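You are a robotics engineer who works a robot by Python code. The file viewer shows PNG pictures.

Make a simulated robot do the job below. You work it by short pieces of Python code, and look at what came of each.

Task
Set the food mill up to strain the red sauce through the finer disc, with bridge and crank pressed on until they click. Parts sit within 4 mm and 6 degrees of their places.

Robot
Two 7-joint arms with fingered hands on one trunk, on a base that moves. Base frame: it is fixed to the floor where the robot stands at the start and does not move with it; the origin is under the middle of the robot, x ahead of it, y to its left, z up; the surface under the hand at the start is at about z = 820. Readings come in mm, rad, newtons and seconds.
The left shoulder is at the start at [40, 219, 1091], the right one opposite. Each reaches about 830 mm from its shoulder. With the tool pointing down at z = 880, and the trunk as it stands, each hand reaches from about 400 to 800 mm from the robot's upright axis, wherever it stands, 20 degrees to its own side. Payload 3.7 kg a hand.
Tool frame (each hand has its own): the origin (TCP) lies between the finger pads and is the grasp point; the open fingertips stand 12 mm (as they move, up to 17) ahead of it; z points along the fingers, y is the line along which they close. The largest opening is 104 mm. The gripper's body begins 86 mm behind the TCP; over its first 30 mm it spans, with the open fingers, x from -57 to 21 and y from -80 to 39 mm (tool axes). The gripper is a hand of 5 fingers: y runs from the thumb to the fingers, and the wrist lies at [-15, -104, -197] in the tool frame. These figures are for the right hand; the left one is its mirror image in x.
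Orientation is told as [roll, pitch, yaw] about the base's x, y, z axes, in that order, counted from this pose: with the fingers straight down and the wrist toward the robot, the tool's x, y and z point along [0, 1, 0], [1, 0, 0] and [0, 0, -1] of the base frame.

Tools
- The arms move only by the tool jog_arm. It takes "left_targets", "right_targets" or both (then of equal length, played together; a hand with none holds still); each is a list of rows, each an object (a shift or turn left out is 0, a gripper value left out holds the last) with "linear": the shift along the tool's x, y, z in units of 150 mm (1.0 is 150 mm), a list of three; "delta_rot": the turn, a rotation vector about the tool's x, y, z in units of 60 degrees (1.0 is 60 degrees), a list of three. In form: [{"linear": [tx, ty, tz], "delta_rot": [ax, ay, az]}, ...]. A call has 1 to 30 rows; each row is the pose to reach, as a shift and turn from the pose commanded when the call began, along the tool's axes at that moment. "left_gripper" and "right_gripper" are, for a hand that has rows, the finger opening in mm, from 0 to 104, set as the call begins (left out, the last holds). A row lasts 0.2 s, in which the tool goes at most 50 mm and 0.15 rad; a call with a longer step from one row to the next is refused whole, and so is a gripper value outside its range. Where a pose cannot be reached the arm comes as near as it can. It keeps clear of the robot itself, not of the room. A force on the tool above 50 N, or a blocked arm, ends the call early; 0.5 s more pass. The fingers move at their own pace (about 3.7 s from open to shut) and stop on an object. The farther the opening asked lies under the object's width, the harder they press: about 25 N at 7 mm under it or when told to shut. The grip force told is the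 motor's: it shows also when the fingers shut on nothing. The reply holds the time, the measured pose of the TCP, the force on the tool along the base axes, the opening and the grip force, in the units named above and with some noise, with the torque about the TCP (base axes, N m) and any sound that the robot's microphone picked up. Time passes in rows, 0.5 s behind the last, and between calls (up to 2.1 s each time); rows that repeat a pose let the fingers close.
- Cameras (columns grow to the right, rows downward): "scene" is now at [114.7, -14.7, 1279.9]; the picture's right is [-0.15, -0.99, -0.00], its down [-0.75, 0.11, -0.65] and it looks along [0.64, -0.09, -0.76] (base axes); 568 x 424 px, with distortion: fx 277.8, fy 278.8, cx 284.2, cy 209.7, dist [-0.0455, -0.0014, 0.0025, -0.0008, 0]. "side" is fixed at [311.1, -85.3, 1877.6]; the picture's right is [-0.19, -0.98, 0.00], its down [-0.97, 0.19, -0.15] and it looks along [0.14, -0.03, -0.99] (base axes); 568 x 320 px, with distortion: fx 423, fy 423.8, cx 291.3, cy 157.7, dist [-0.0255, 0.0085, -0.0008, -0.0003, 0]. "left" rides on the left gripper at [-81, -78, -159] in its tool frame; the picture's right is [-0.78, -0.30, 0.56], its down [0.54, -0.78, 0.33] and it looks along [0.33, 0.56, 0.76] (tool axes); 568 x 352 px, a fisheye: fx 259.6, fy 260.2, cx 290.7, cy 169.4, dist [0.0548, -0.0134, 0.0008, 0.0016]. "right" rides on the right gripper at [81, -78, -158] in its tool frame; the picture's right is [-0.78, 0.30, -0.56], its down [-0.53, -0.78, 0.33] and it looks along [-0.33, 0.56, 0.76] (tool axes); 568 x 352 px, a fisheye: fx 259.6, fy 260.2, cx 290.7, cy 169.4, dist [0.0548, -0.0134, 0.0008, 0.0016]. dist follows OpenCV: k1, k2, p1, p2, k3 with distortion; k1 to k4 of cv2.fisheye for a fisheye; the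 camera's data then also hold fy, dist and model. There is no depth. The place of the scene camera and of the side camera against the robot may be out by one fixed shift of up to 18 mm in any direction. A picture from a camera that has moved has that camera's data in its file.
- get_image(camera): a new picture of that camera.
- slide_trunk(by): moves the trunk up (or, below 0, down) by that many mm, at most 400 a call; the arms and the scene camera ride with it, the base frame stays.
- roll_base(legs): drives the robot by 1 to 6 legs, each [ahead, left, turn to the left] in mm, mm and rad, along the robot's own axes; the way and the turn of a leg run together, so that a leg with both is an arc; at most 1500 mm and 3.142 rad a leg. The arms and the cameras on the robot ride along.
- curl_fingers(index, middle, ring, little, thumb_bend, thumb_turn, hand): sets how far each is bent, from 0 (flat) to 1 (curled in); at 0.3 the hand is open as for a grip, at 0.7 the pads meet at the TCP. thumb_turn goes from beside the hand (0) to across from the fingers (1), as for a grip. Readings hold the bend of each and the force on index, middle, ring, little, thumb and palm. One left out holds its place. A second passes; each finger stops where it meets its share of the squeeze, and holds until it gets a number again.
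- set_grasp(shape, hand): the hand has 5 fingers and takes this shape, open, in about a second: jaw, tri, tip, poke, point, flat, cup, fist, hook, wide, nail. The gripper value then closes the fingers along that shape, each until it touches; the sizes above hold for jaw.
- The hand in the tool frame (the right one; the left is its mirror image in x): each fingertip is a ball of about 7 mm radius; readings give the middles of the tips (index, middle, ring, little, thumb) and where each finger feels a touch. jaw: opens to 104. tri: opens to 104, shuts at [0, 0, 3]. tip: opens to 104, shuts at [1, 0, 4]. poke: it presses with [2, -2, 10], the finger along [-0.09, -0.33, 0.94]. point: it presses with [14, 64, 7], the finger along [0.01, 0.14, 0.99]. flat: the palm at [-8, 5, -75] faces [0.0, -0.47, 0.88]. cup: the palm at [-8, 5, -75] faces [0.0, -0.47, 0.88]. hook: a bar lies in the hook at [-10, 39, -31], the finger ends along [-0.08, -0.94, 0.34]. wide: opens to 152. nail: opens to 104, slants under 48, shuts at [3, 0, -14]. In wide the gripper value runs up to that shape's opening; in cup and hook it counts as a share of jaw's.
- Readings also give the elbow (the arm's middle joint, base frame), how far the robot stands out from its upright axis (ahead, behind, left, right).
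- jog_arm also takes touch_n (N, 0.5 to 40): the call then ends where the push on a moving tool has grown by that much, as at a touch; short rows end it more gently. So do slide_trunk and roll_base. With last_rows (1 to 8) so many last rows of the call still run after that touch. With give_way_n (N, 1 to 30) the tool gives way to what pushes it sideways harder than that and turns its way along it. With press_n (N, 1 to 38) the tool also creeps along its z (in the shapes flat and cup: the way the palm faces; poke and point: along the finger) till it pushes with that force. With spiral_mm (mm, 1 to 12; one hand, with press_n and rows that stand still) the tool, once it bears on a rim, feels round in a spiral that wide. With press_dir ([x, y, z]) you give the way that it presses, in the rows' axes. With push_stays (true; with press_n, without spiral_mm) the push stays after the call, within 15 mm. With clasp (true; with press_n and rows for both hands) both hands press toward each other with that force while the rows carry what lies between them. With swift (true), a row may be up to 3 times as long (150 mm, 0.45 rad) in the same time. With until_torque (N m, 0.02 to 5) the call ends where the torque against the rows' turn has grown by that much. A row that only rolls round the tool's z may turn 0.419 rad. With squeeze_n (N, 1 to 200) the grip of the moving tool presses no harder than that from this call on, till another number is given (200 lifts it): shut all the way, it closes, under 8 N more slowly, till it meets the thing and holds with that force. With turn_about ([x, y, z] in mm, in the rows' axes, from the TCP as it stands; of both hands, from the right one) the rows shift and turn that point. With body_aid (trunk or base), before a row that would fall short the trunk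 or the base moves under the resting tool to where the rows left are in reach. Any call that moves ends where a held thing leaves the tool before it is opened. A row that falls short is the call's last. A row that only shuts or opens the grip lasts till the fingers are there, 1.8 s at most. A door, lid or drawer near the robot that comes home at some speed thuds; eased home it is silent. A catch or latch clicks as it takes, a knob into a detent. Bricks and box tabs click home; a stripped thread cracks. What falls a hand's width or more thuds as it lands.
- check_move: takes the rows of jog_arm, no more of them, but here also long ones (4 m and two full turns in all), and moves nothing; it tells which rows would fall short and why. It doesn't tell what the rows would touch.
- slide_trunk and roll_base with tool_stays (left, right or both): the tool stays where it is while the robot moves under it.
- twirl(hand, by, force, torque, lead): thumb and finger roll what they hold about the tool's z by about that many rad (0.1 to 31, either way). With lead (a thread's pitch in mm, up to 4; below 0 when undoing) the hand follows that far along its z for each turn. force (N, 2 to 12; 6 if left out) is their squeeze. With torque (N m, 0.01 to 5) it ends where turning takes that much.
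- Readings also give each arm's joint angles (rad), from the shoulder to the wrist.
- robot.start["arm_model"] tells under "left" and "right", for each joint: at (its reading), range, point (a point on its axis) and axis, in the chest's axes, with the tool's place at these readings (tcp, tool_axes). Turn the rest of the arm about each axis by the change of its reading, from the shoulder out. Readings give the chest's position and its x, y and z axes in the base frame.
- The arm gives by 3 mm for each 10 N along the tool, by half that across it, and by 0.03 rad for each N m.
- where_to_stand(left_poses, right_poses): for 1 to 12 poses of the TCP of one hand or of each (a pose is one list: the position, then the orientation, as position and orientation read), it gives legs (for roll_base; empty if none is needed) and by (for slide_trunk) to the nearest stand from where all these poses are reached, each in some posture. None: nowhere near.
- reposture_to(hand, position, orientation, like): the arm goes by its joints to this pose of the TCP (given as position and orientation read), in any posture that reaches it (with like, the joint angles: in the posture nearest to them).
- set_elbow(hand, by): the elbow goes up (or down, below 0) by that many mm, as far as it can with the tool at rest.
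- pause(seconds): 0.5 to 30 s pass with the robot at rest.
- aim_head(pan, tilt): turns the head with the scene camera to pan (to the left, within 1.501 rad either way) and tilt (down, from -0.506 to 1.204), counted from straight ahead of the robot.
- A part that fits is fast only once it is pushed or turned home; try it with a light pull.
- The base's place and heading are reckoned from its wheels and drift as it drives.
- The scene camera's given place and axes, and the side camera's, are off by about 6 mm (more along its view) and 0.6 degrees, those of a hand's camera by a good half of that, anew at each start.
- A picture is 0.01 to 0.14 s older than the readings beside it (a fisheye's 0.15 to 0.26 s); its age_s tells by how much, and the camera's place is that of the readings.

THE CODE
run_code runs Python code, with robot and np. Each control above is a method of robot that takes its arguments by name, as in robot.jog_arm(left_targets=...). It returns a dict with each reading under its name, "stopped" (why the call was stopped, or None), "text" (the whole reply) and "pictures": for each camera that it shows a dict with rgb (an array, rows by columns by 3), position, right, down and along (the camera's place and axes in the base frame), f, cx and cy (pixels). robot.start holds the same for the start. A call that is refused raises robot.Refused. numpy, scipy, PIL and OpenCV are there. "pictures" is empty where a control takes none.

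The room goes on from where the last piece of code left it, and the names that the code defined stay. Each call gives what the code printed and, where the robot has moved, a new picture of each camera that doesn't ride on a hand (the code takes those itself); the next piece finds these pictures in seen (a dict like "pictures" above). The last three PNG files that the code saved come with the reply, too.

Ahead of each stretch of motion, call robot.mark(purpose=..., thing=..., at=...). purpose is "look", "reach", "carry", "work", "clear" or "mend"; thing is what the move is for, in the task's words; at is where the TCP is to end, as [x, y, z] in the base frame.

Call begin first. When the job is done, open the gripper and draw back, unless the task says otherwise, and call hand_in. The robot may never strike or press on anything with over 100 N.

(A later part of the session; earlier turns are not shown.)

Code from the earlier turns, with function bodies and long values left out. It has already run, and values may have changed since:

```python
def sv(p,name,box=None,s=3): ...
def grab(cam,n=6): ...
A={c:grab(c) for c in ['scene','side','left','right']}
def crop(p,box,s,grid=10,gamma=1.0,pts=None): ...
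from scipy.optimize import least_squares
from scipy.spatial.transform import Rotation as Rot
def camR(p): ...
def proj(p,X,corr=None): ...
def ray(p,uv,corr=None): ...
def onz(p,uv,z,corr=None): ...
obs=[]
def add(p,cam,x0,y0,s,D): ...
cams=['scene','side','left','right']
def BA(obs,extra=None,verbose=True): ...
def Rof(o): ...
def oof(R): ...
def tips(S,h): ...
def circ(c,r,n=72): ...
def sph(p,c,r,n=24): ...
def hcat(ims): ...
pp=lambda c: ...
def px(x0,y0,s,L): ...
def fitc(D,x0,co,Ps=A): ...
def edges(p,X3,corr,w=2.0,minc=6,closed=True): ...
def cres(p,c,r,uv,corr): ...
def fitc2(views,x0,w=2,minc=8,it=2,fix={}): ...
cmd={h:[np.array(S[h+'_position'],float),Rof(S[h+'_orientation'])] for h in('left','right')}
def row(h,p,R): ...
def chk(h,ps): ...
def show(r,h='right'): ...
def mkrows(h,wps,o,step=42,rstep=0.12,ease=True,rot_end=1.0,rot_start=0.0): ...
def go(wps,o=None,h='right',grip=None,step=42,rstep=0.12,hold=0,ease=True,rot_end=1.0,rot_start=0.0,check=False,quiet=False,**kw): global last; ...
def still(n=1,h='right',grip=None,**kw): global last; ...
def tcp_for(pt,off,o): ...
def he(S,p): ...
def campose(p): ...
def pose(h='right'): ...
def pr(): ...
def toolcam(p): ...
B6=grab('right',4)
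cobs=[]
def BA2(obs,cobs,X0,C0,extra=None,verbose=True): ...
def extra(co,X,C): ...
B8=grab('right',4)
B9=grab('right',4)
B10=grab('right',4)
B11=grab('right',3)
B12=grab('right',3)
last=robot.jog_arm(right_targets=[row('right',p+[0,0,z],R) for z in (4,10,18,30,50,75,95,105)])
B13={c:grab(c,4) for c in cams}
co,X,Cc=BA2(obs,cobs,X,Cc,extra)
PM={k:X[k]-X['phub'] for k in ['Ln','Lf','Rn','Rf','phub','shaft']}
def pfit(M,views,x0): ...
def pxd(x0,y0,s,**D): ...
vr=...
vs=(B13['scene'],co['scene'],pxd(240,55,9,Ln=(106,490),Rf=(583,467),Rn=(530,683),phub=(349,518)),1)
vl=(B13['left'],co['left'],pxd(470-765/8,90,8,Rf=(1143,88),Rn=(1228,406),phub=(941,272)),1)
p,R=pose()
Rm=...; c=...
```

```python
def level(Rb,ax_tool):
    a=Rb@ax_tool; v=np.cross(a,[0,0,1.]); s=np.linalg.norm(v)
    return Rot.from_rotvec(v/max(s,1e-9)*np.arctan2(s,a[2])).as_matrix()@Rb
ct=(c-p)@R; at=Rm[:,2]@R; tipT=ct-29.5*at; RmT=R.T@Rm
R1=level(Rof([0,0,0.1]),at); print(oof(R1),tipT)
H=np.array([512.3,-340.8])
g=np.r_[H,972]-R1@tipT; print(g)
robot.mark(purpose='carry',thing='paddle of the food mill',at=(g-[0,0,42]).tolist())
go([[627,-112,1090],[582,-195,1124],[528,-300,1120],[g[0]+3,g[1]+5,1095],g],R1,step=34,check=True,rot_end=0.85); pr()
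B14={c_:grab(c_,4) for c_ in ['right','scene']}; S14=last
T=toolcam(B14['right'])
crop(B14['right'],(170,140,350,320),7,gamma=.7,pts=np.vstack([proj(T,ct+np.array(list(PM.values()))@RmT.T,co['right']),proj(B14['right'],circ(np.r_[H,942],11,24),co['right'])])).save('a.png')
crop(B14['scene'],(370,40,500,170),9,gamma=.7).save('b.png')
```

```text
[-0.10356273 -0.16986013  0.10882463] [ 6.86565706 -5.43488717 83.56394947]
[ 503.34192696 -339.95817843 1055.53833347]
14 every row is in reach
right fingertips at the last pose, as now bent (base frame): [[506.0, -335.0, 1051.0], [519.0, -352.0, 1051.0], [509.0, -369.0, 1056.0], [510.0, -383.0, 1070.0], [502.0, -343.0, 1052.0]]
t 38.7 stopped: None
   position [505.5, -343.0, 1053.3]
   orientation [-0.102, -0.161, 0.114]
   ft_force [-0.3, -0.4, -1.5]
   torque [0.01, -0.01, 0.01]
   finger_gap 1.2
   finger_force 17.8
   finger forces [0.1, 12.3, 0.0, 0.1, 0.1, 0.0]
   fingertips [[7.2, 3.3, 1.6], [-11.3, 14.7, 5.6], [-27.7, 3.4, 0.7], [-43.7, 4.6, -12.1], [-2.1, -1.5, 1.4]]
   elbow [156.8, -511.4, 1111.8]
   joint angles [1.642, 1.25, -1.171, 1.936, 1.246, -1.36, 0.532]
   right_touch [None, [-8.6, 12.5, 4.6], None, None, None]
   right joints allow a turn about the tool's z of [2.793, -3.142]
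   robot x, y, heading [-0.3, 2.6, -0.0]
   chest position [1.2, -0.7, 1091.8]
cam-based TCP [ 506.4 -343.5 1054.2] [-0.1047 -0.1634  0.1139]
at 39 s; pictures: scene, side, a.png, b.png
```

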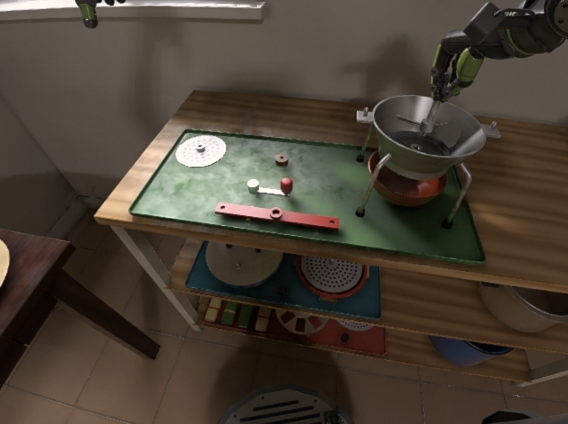

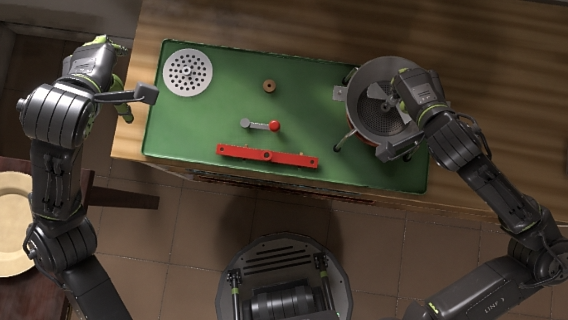

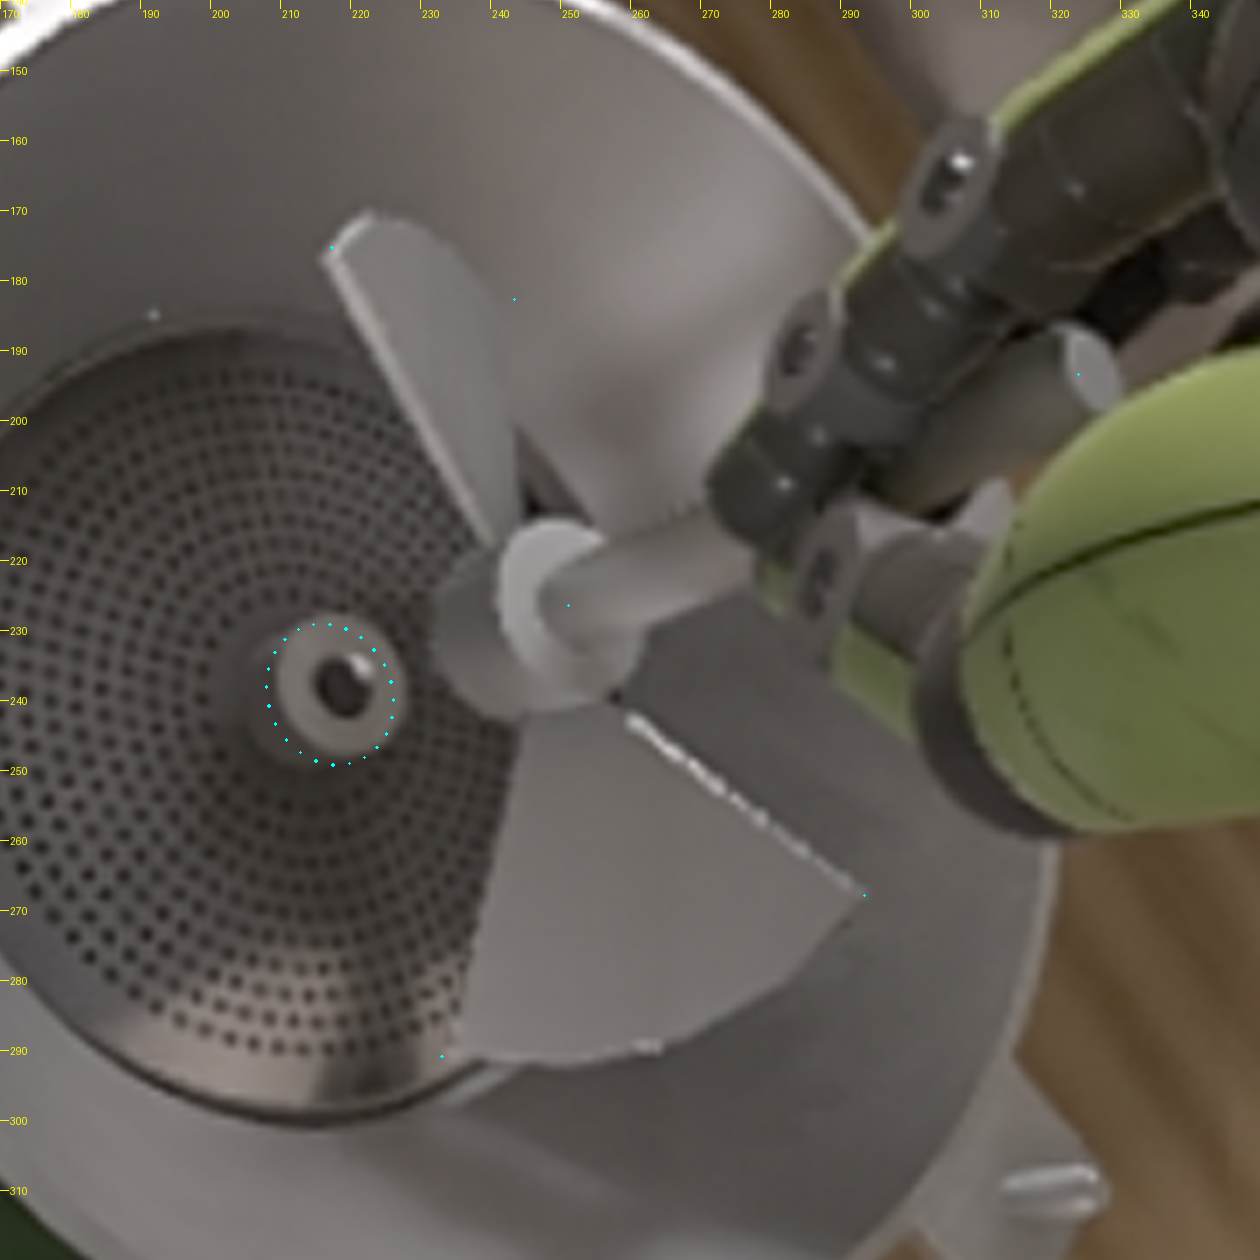

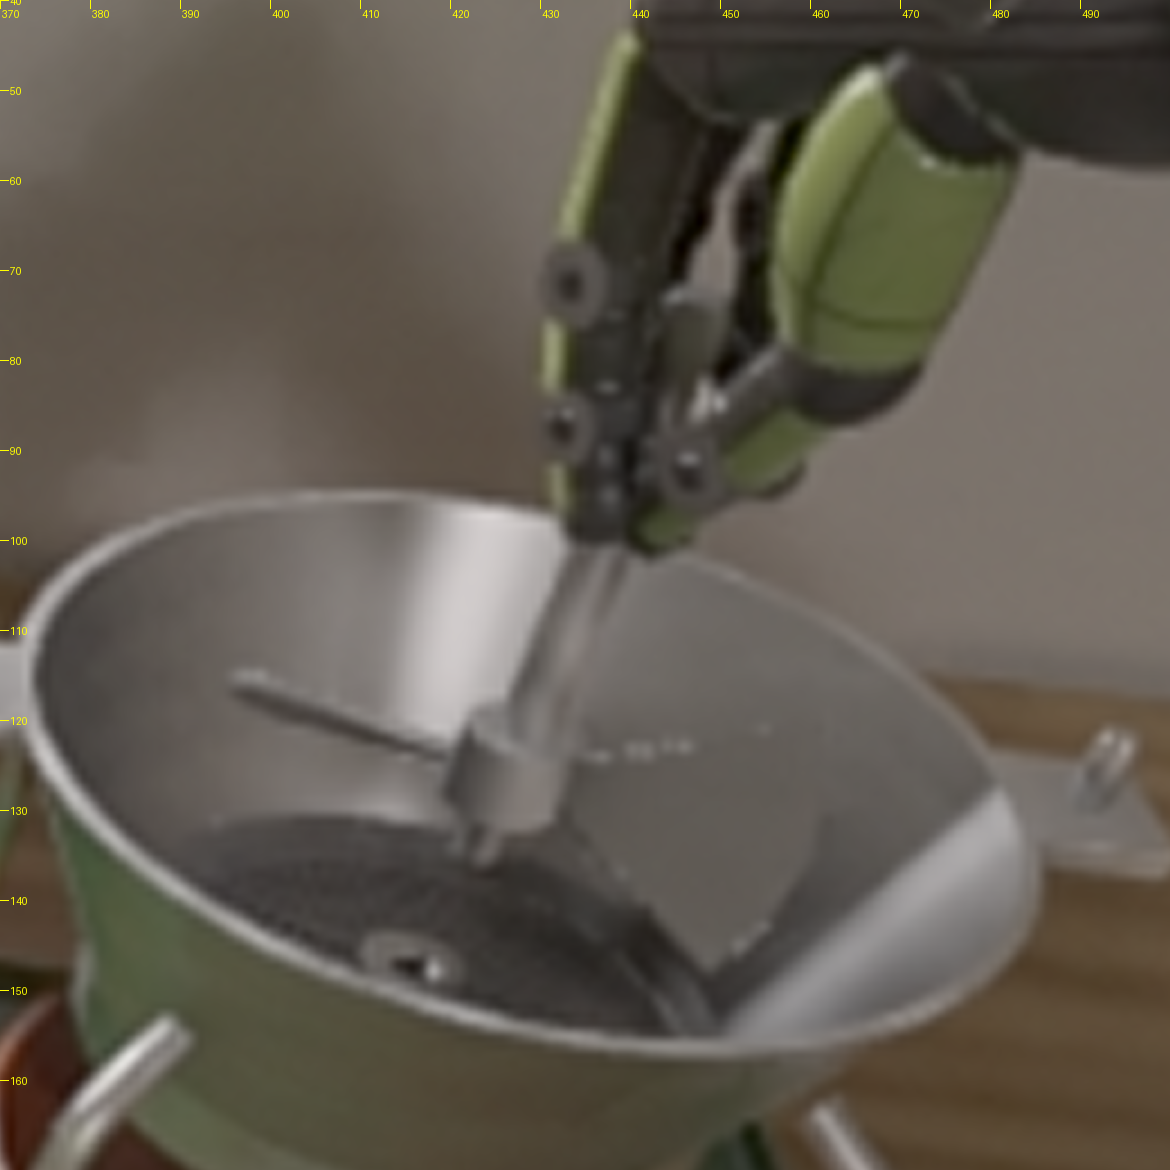

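```python
def tri(views):
    Aa=np.zeros((3,3));b=np.zeros(3)
    for p_,cr,uv in views: C,d=ray(p_,uv,cr); M=np.eye(3)-np.outer(d[0],d[0]); Aa+=M;b+=M@C
    Xp=np.linalg.solve(Aa,b); return Xp,[float(np.linalg.norm(proj(p_,Xp,cr)-uv).round(2)) for p_,cr,uv in views]
Br,Bs=B14['right'],B14['scene']
vr=(Br,co['right'],pxd(170,140,7,Ln=(323,256),Rf=(858,890),phub=(568,613),shaft=(1090,372)),1)
vs=(Bs,co['scene'],pxd(370,40,9,Ln=(232,680),Rn=(712,970),phub=(530,735),shaft=(693,298)),1)
p,R=pose()
c,Rm,res=pfit(PM,[vr,vs],np.r_[p+R@ct,Rot.from_matrix(R@RmT).as_rotvec()]); print(c.round(1),Rm[:,2].round(3),res,'tip',(c-29.5*Rm[:,2]).round(1))
print('old model tip',(p+R@tipT).round(1),(R@at).round(3))
hub,e=tri([(Br,co['right'],px(170,140,7,[(343,684)])),(Bs,co['scene'],px(370,40,9,[(411,963)]))]); print('hub',hub.round(1),e)
print(onz(Br,px(170,140,7,[(343,684)]),941.5,co['right']).round(1),onz(Bs,px(370,40,9,[(411,963)]),941.5,co['scene']).round(1))
tip=c-29.5*Rm[:,2]
print('tip by scene',onz(Bs,px(370,40,9,[(476,856)]),tip[2],co['scene']).round(1))
x_,e,E=fitc2([(Br,co['right'])],Cc['rim'],w=4,minc=6,it=3,fix={3:100}); print('rim',x_.round(1),e)
x_,e,E=fitc2([(Bs,co['scene'])],Cc['rim'],w=1.5,minc=6,it=3,fix={3:100,2:999.7}); print('rim',x_.round(1),e)
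```

```text
[ 514.8 -345.1  997.6] [ 0.055 -0.025  0.998] [ 0.5  0.7  0.   0.  -0.8 -0.1 -0.6 -0.2  3.8 -0.7 -0.1 -0.1 -1.  -0.2  0.3 -0.4] tip [ 513.2 -344.4  968.2]
old model tip [ 514.8 -344.5  970.6] [0.006 0.002 1.   ]
hub [ 516.1 -342.9  939.1] [0.22, 0.13]
[[ 515.1 -341.9  941.5]] [[ 513.1 -340.8  941.5]]
tip by scene [[ 514.1 -346.3  968.2]]
rim [ 513.5 -341.9  999.5  100. ] 0.18923367516786643
rim [ 511.3 -340.6  999.7  100. ] 0.10712581668835969
at 39 s; pictures: none, as the robot has not moved
```

```python
Bs2=dict(Bs); Bs2['position']=Bs['position']+[2.1,-1.2,0]
PM['tip']=np.array([0,0,-29.5])
vs=(Bs2,co['scene'],pxd(370,40,9,Rn=(712,970),phub=(530,735),shaft=(693,298),tip=(476,856)),1)
c,Rm,res=pfit(PM,[vr,vs],np.r_[p+R@ct,Rot.from_matrix(R@RmT).as_rotvec()]); tip=c-29.5*Rm[:,2]; print(c.round(1),Rm[:,2].round(3),res,'tip',tip.round(1))
ct=(c-p)@R; at=Rm[:,2]@R; tipT=ct-29.5*at; RmT=R.T@Rm
R1=level(R,at); g=np.array([515.1,-341.9,948])-R1@tipT; print(oof(R1),g,g-p)
assert np.linalg.norm((g-p)[:2])<9 and Rm[2,2]>0.997
go([[g[0],g[1],p[2]-12],g],R1,step=9); pr()
B15={c_:grab(c_,4) for c_ in ['right','scene']}
T=toolcam(B15['right'])
crop(B15['right'],(180,150,345,315),7,gamma=.7,pts=np.vstack([proj(T,ct+np.array(list(PM.values()))@RmT.T,co['right']),proj(B15['right'],circ([515.1,-341.9,941.5],11,24),co['right'])])).save('a.png')
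crop(B15['scene'],(380,70,470,170),11,gamma=.7).save('b.png')
```

```text
[ 514.  -344.6  999.4] [ 0.042 -0.018  0.999] [ 0.3  0.3  0.8  0.2 -0.5 -0.3 -0.2 -0.2  0.1  0.4 -0.8 -0.1  0.8 -0.4 -0.5  0.4] tip [ 512.8 -344.1  969.9]
[-0.1274734  -0.20289097  0.11807278] [ 505.14052193 -339.88097688 1031.89947917] [ -1.2306786    3.63684075 -22.28184858]
t 40.1 stopped: None
   position [503.2, -338.2, 1030.6]
   orientation [-0.131, -0.208, 0.12]
   ft_force [0.3, 0.4, -1.4]
   torque [0.0, 0.05, 0.01]
   finger_gap 1.2
   finger_force 17.9
   finger forces [0.0, 12.3, 0.0, 0.1, 0.0, 0.0]
   fingertips [[7.2, 3.3, 1.6], [-11.3, 14.7, 5.6], [-27.7, 3.4, 0.7], [-43.7, 4.6, -12.1], [-2.1, -1.5, 1.4]]
   elbow [144.5, -517.5, 1102.0]
   joint angles [1.583, 1.29, -1.19, 2.021, 1.157, -1.285, 0.595]
   right_touch [None, [-8.2, 11.8, 5.6], None, None, None]
   right joints allow a turn about the tool's z of [2.618, -3.316]
   robot x, y, heading [-0.3, 2.6, -0.0]
   chest position [1.2, -0.8, 1091.7]
cam-based TCP [ 503.5 -338.9 1032.1] [-0.1288 -0.2071  0.1196]
at 40 s; pictures: scene, side, a.png, b.png
```

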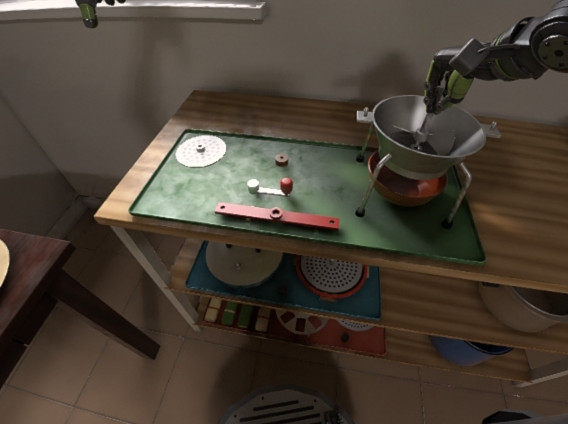

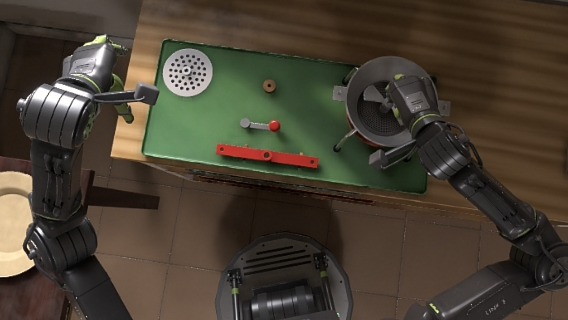

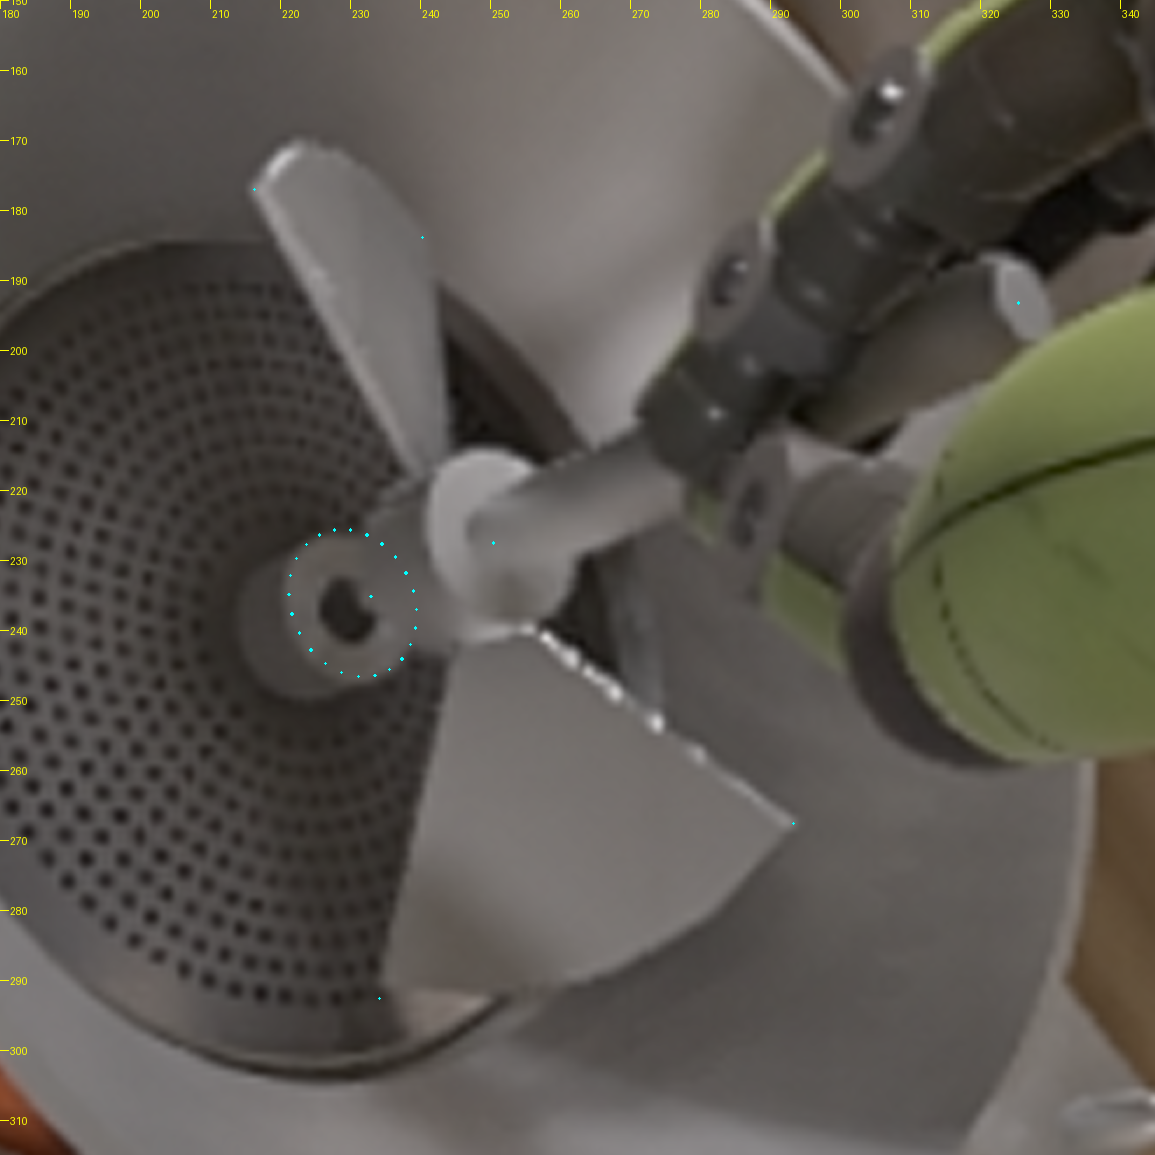

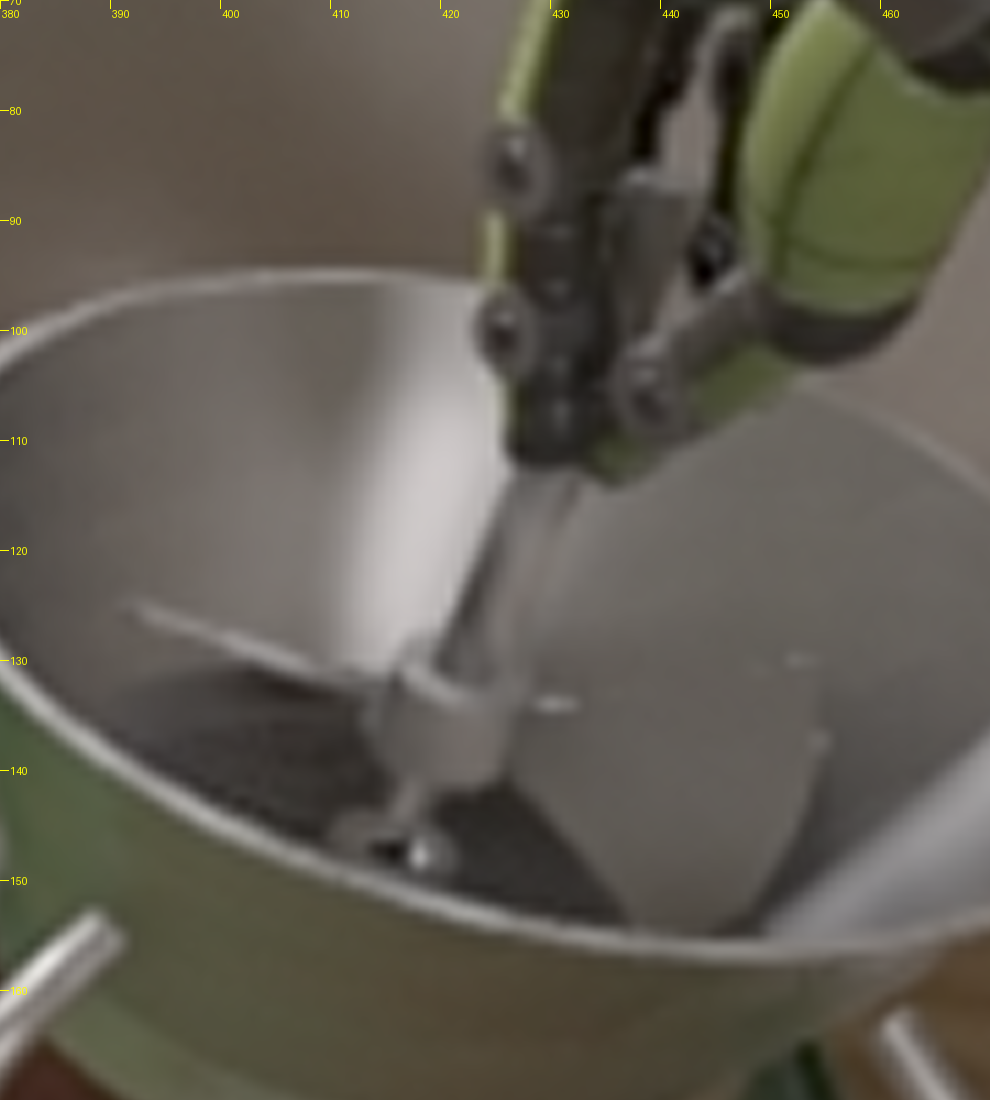

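```python
p,R=pose()
go([p+[0,-0.4,-23]],None,step=2.3,ease=False,touch_n=2.5); pr()
p,R=pose(); print('tip',(p+R@tipT).round(1))
B16={c_:grab(c_,3) for c_ in ['right','scene']}
T=toolcam(B16['right'])
hcat([crop(B16['right'],(180,150,345,315),5,gamma=.7,pts=np.vstack([proj(T,ct+np.array(list(PM.values()))@RmT.T,co['right'])])),crop(B16['scene'],(380,70,470,170),8,gamma=.7)]).save('b.png')
```

```text
t 43.2 stopped: stopped in row 11 (right hand): the force on the tool changed by as much as was asked; the commanded pose now lies on the row's line, as far along as the tool got
   position [503.1, -338.5, 1010.6]
   orientation [-0.131, -0.208, 0.12]
   ft_force [-1.7, 0.1, -1.4]
   torque [0.02, -0.02, -0.02]
   finger_gap 1.2
   finger_force 17.8
   finger forces [0.2, 12.3, 0.0, 0.0, 0.1, 0.1]
   fingertips [[7.2, 3.3, 1.6], [-11.3, 14.7, 5.6], [-27.7, 3.4, 0.7], [-43.7, 4.6, -12.1], [-2.1, -1.5, 1.4]]
   elbow [141.3, -519.6, 1096.0]
   joint angles [1.534, 1.307, -1.206, 2.046, 1.115, -1.236, 0.621]
   right_touch [None, [-7.2, 12.0, 4.9], None, None, None]
   right joints allow a turn about the tool's z of [2.443, -3.316]
   robot x, y, heading [-0.3, 2.6, -0.0]
   chest position [1.1, -0.8, 1091.7]
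   stopped in row 11 (right hand) the force on the tool changed by as much as was asked; the commanded pose now lies on the row's line, as far along as the tool got
cam-based TCP [ 503.6 -338.8 1011. ] [-0.1302 -0.2083  0.1187]
tip [ 514.  -341.   927.2]
at 43 s; pictures: scene, side, b.png
```

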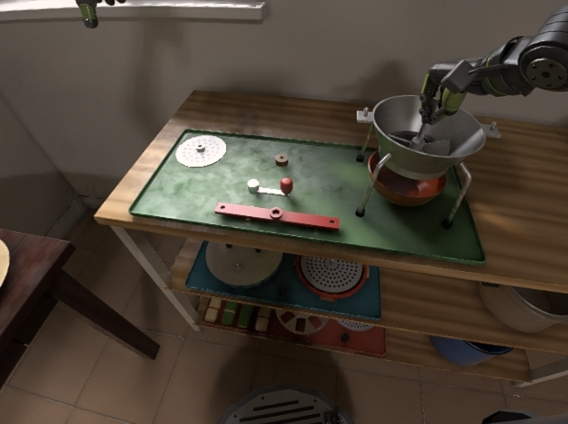

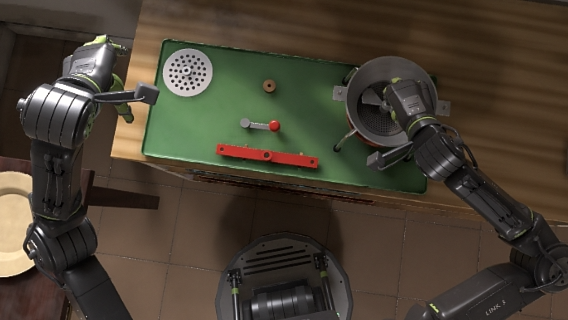

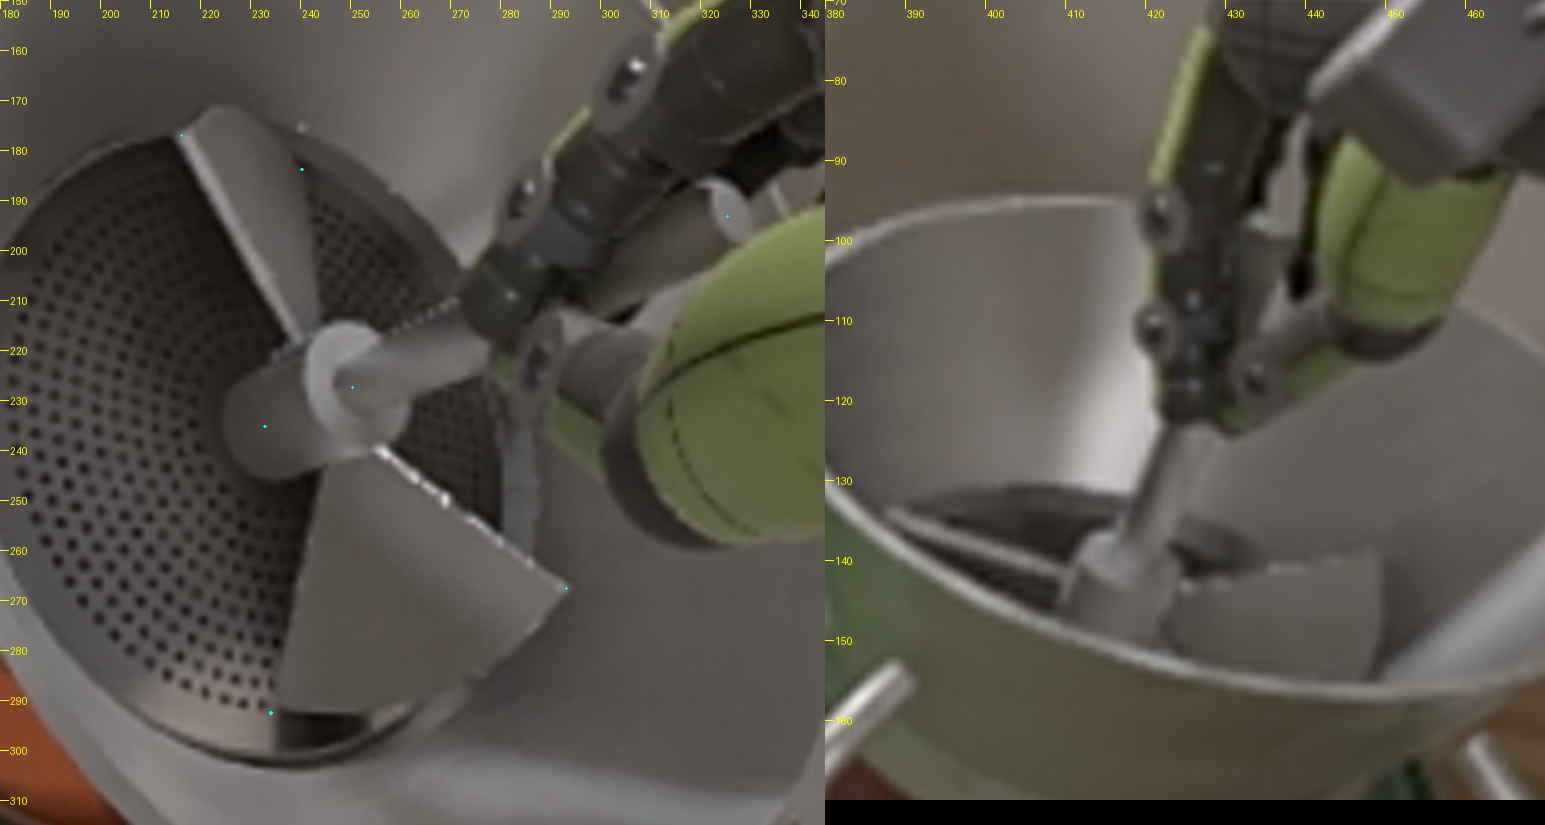

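```python
robot.mark(purpose='clear',thing='paddle of the food mill',at=[507,-338,1078])
p,R=pose(); cmd['right']=[p,R]
sh=lambda s: R@np.array([1.0*min(1,3*s),5*s,0])*[1,1,0]
rows=[row('right',p+sh(s)+[0,0,z],R) for s,z in ((0.1,0),(0.3,0),(0.5,0),(0.7,1),(0.9,4),(1,12),(1,28),(1,46),(1,60),(1,67))]
last=robot.jog_arm(right_targets=rows,right_gripper=46); show(last); pr()
B17={c_:grab(c_,4) for c_ in ['right','scene']}
hcat([crop(B17['right'],(130,110,345,340),4,gamma=.7),crop(B17['scene'],(380,70,470,170),8,gamma=.7)]).save('b.png')
```

```text
t 46.9 stopped: None
   position [508.8, -337.5, 1078.3]
   orientation [-0.131, -0.208, 0.12]
   ft_force [-0.4, -0.4, 0.2]
   torque [-0.02, -0.01, 0.01]
   finger_gap 45.5
   finger_force 0.1
   finger forces [0.0, 0.0, 0.1, 0.1, 0.1, 0.0]
   fingertips [[6.4, 30.5, 4.8], [-10.8, 30.4, 3.7], [-27.0, 31.6, 1.2], [-43.2, 33.1, -12.4], [-0.7, -30.6, 3.3]]
   elbow [167.1, -509.5, 1111.6]
   joint angles [1.655, 1.215, -1.121, 1.937, 1.216, -1.401, 0.538]
   right joints allow a turn about the tool's z of [2.793, -3.142]
   robot x, y, heading [-0.3, 2.6, -0.0]
   chest position [1.1, -0.6, 1091.7]
cam-based TCP [ 507.6 -336.9 1077.7] [-0.1304 -0.2071  0.1208]
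at 47 s; pictures: scene, side, b.png
```

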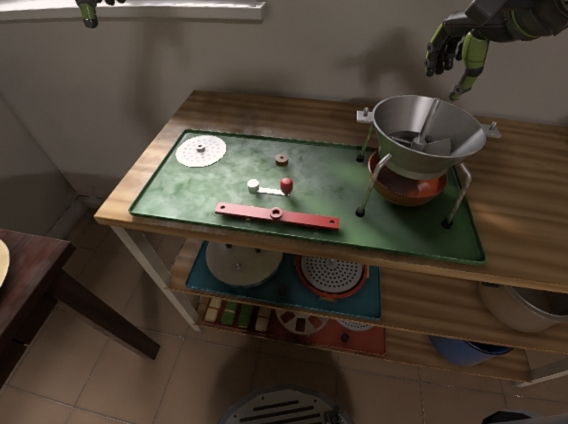

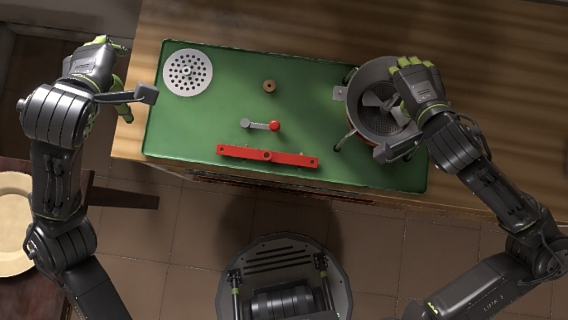

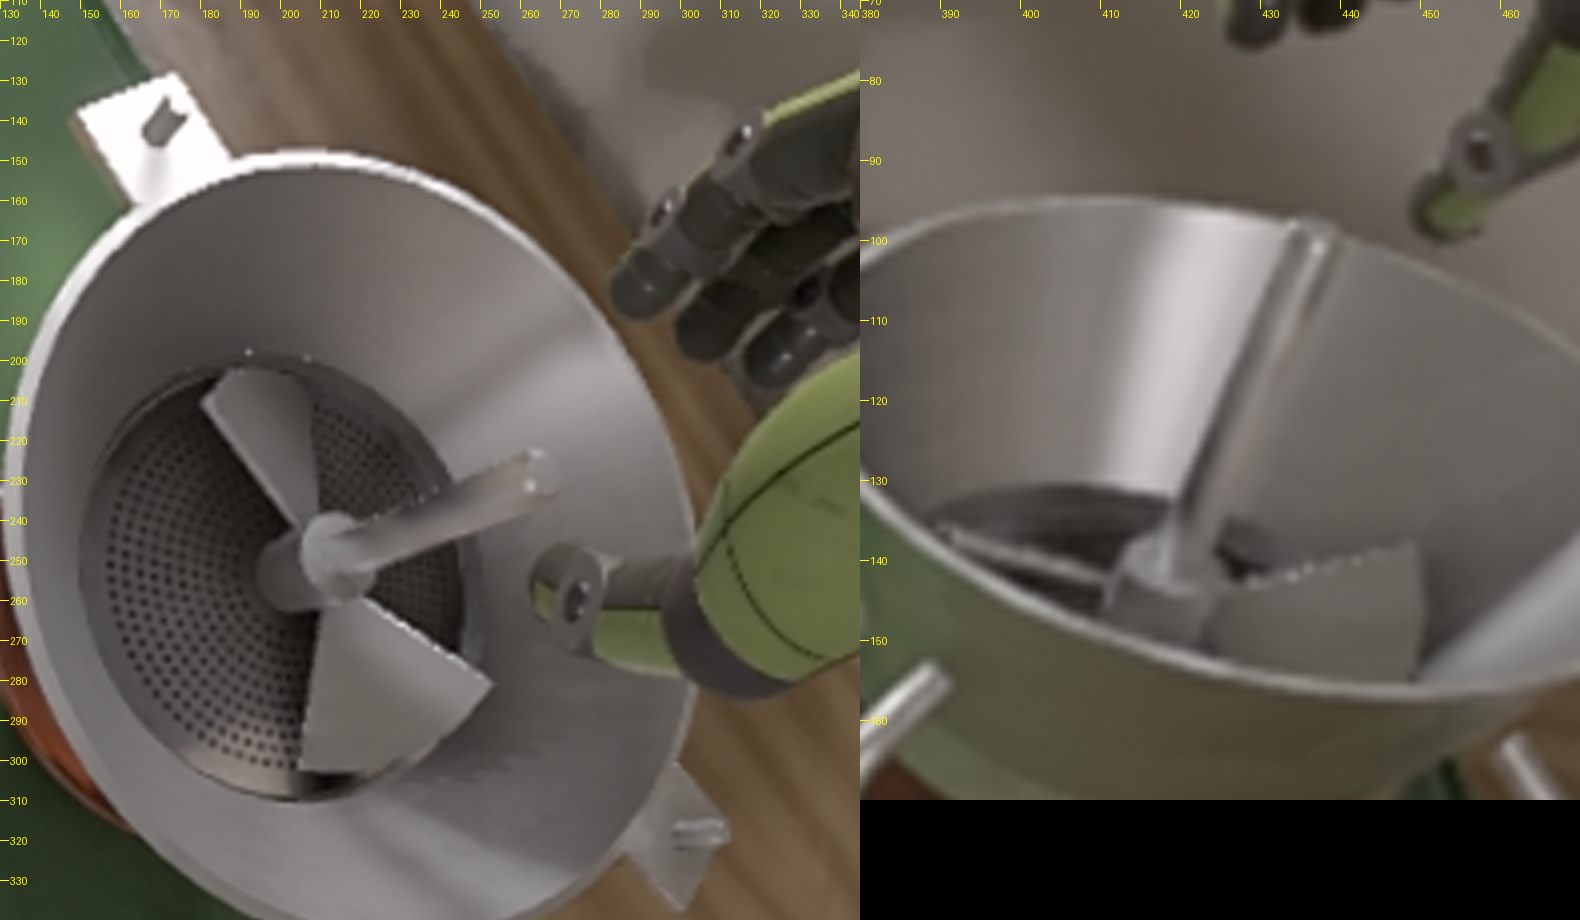

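```python
Br,Bs=B17['right'],B17['scene']
print('shaft',tri([(Br,co['right'],px(130,110,4,[(540,471)])),(Bs,co['scene'],px(380-860/8,70,8,[(1314,232)]))]))
print(onz(Br,px(130,110,4,[(540,471)]),1044.3,co['right']),onz(Br,px(130,110,4,[(337,556)]),956.7,co['right']))
x_,e,E=fitc2([(Br,co['right'])],Cc['rim'],w=2,minc=6,it=3,fix={3:100}); print('rim',x_.round(1),e)
ob=[0,0,-0.325]; g=tcp_for([468.5,-53.2,842.5],[-2.5,0,0],ob)
robot.mark(purpose='reach',thing='bridge',at=g.tolist())
go([[497,-260,1078],[482,-150,1045],[470,-68,960],[g[0],g[1],882]],ob,check=True,rot_end=0.9); pr()
B18=grab('right',4)
BK=['bC','bL','bR','bfl','bfr','bnl','bnr']
crop(B18,(100,60,460,352),4,grid=20,gamma=.8,pts=proj(B18,[X[k] for k in BK+['chub']],co['right'])).save('a.png')
```

```text
shaft (array([ 512.53488376, -342.11265031, 1043.25636707]), [0.16, 0.08])
[[ 511.83377903 -341.42141272 1044.3       ]] [[ 511.5248259 -341.7584343  956.7      ]]
rim [ 511.7 -341.5  999.4  100. ] 0.09929834801037352
12 every row is in reach
right fingertips at the last pose, as now bent (base frame): [[501.0, -54.0, 877.0], [496.0, -71.0, 877.0], [491.0, -86.0, 880.0], [488.0, -102.0, 893.0], [441.0, -41.0, 878.0]]
t 50.2 stopped: None
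   position [468.9, -50.1, 882.6]
   orientation [0.0, -0.004, -0.328]
   ft_force [1.0, 0.3, -0.3]
   torque [-0.01, 0.01, -0.02]
   finger_gap 45.5
   finger_force 0.1
   finger forces [0.0, 0.1, 0.0, 0.0, 0.1, 0.0]
   fingertips [[6.4, 30.5, 4.8], [-10.8, 30.4, 3.7], [-27.0, 31.6, 1.2], [-43.2, 33.1, -12.4], [-0.7, -30.6, 3.3]]
   elbow [340.1, -323.5, 1103.0]
   joint angles [1.616, 0.396, -1.653, 1.963, 0.967, -1.703, 1.873]
   right joints allow a turn about the tool's z of [1.92, -4.363]
   robot x, y, heading [-0.3, 2.6, -0.0]
   chest position [2.1, 0.0, 1090.0]
cam-based TCP [469.1 -50.3 883.1] [-0.0023 -0.0034 -0.3254]
at 50 s; pictures: scene, side, a.png
```

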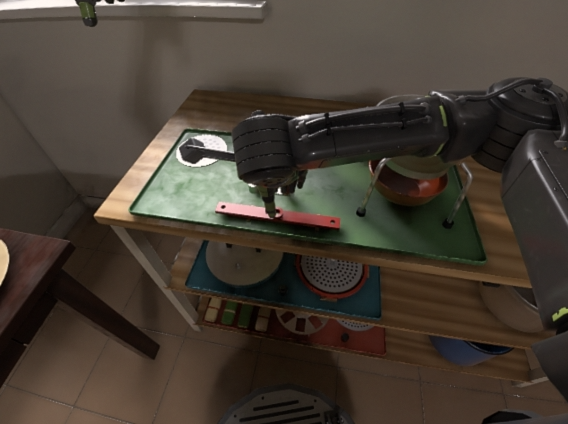

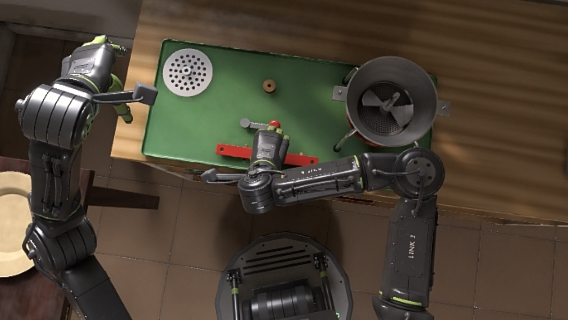

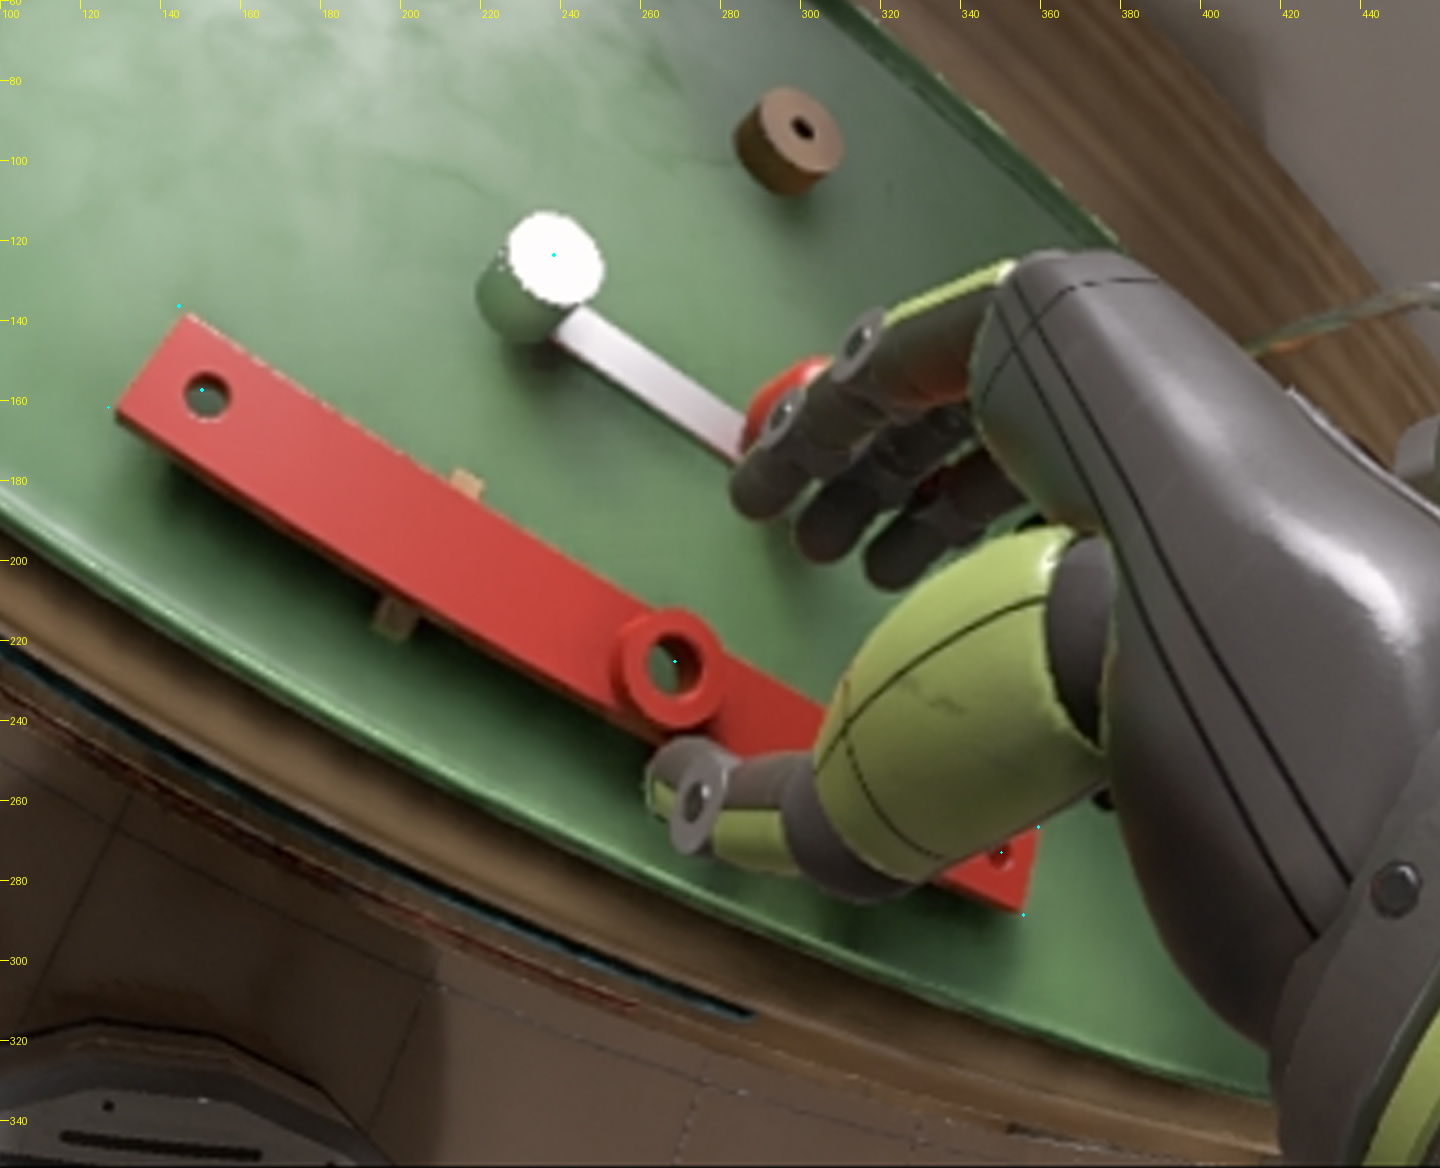

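```python
T=toolcam(B18)
C_,d_=ray(T,px(100,60,4,[(785,420),(860,343),(1010,262)]),co['right']); print((C_+d_*((13-C_[0])/d_[:,0])[:,None]).round(1))
print('knob',tri([(A['side'],co['side'],px(145,40,7.5,[(968,641)])),(A['scene'],co['scene'],px(205,110,10,[(811,700)])),(B6,co['right'],px(0,0,4,[(262,448)]))]))
hcat([crop(B18,(122,130,172,180),10,gamma=.8),crop(B18,(245,205,290,250),10,gamma=.8),crop(B18,(325,250,370,295),10,gamma=.8)]).save('a.png')
crop(B18,(205,100,315,190),11,gamma=1).save('b.png')
```

```text
[[ 13.   36.4 -10.9]
 [ 13.   46.1 -30.2]
 [ 13.   42.1 -69.5]]
knob (array([534.3286789 , -85.46280234, 866.44980596]), [0.64, 0.49, 0.99])
at 50 s; pictures: a.png, b.png
```

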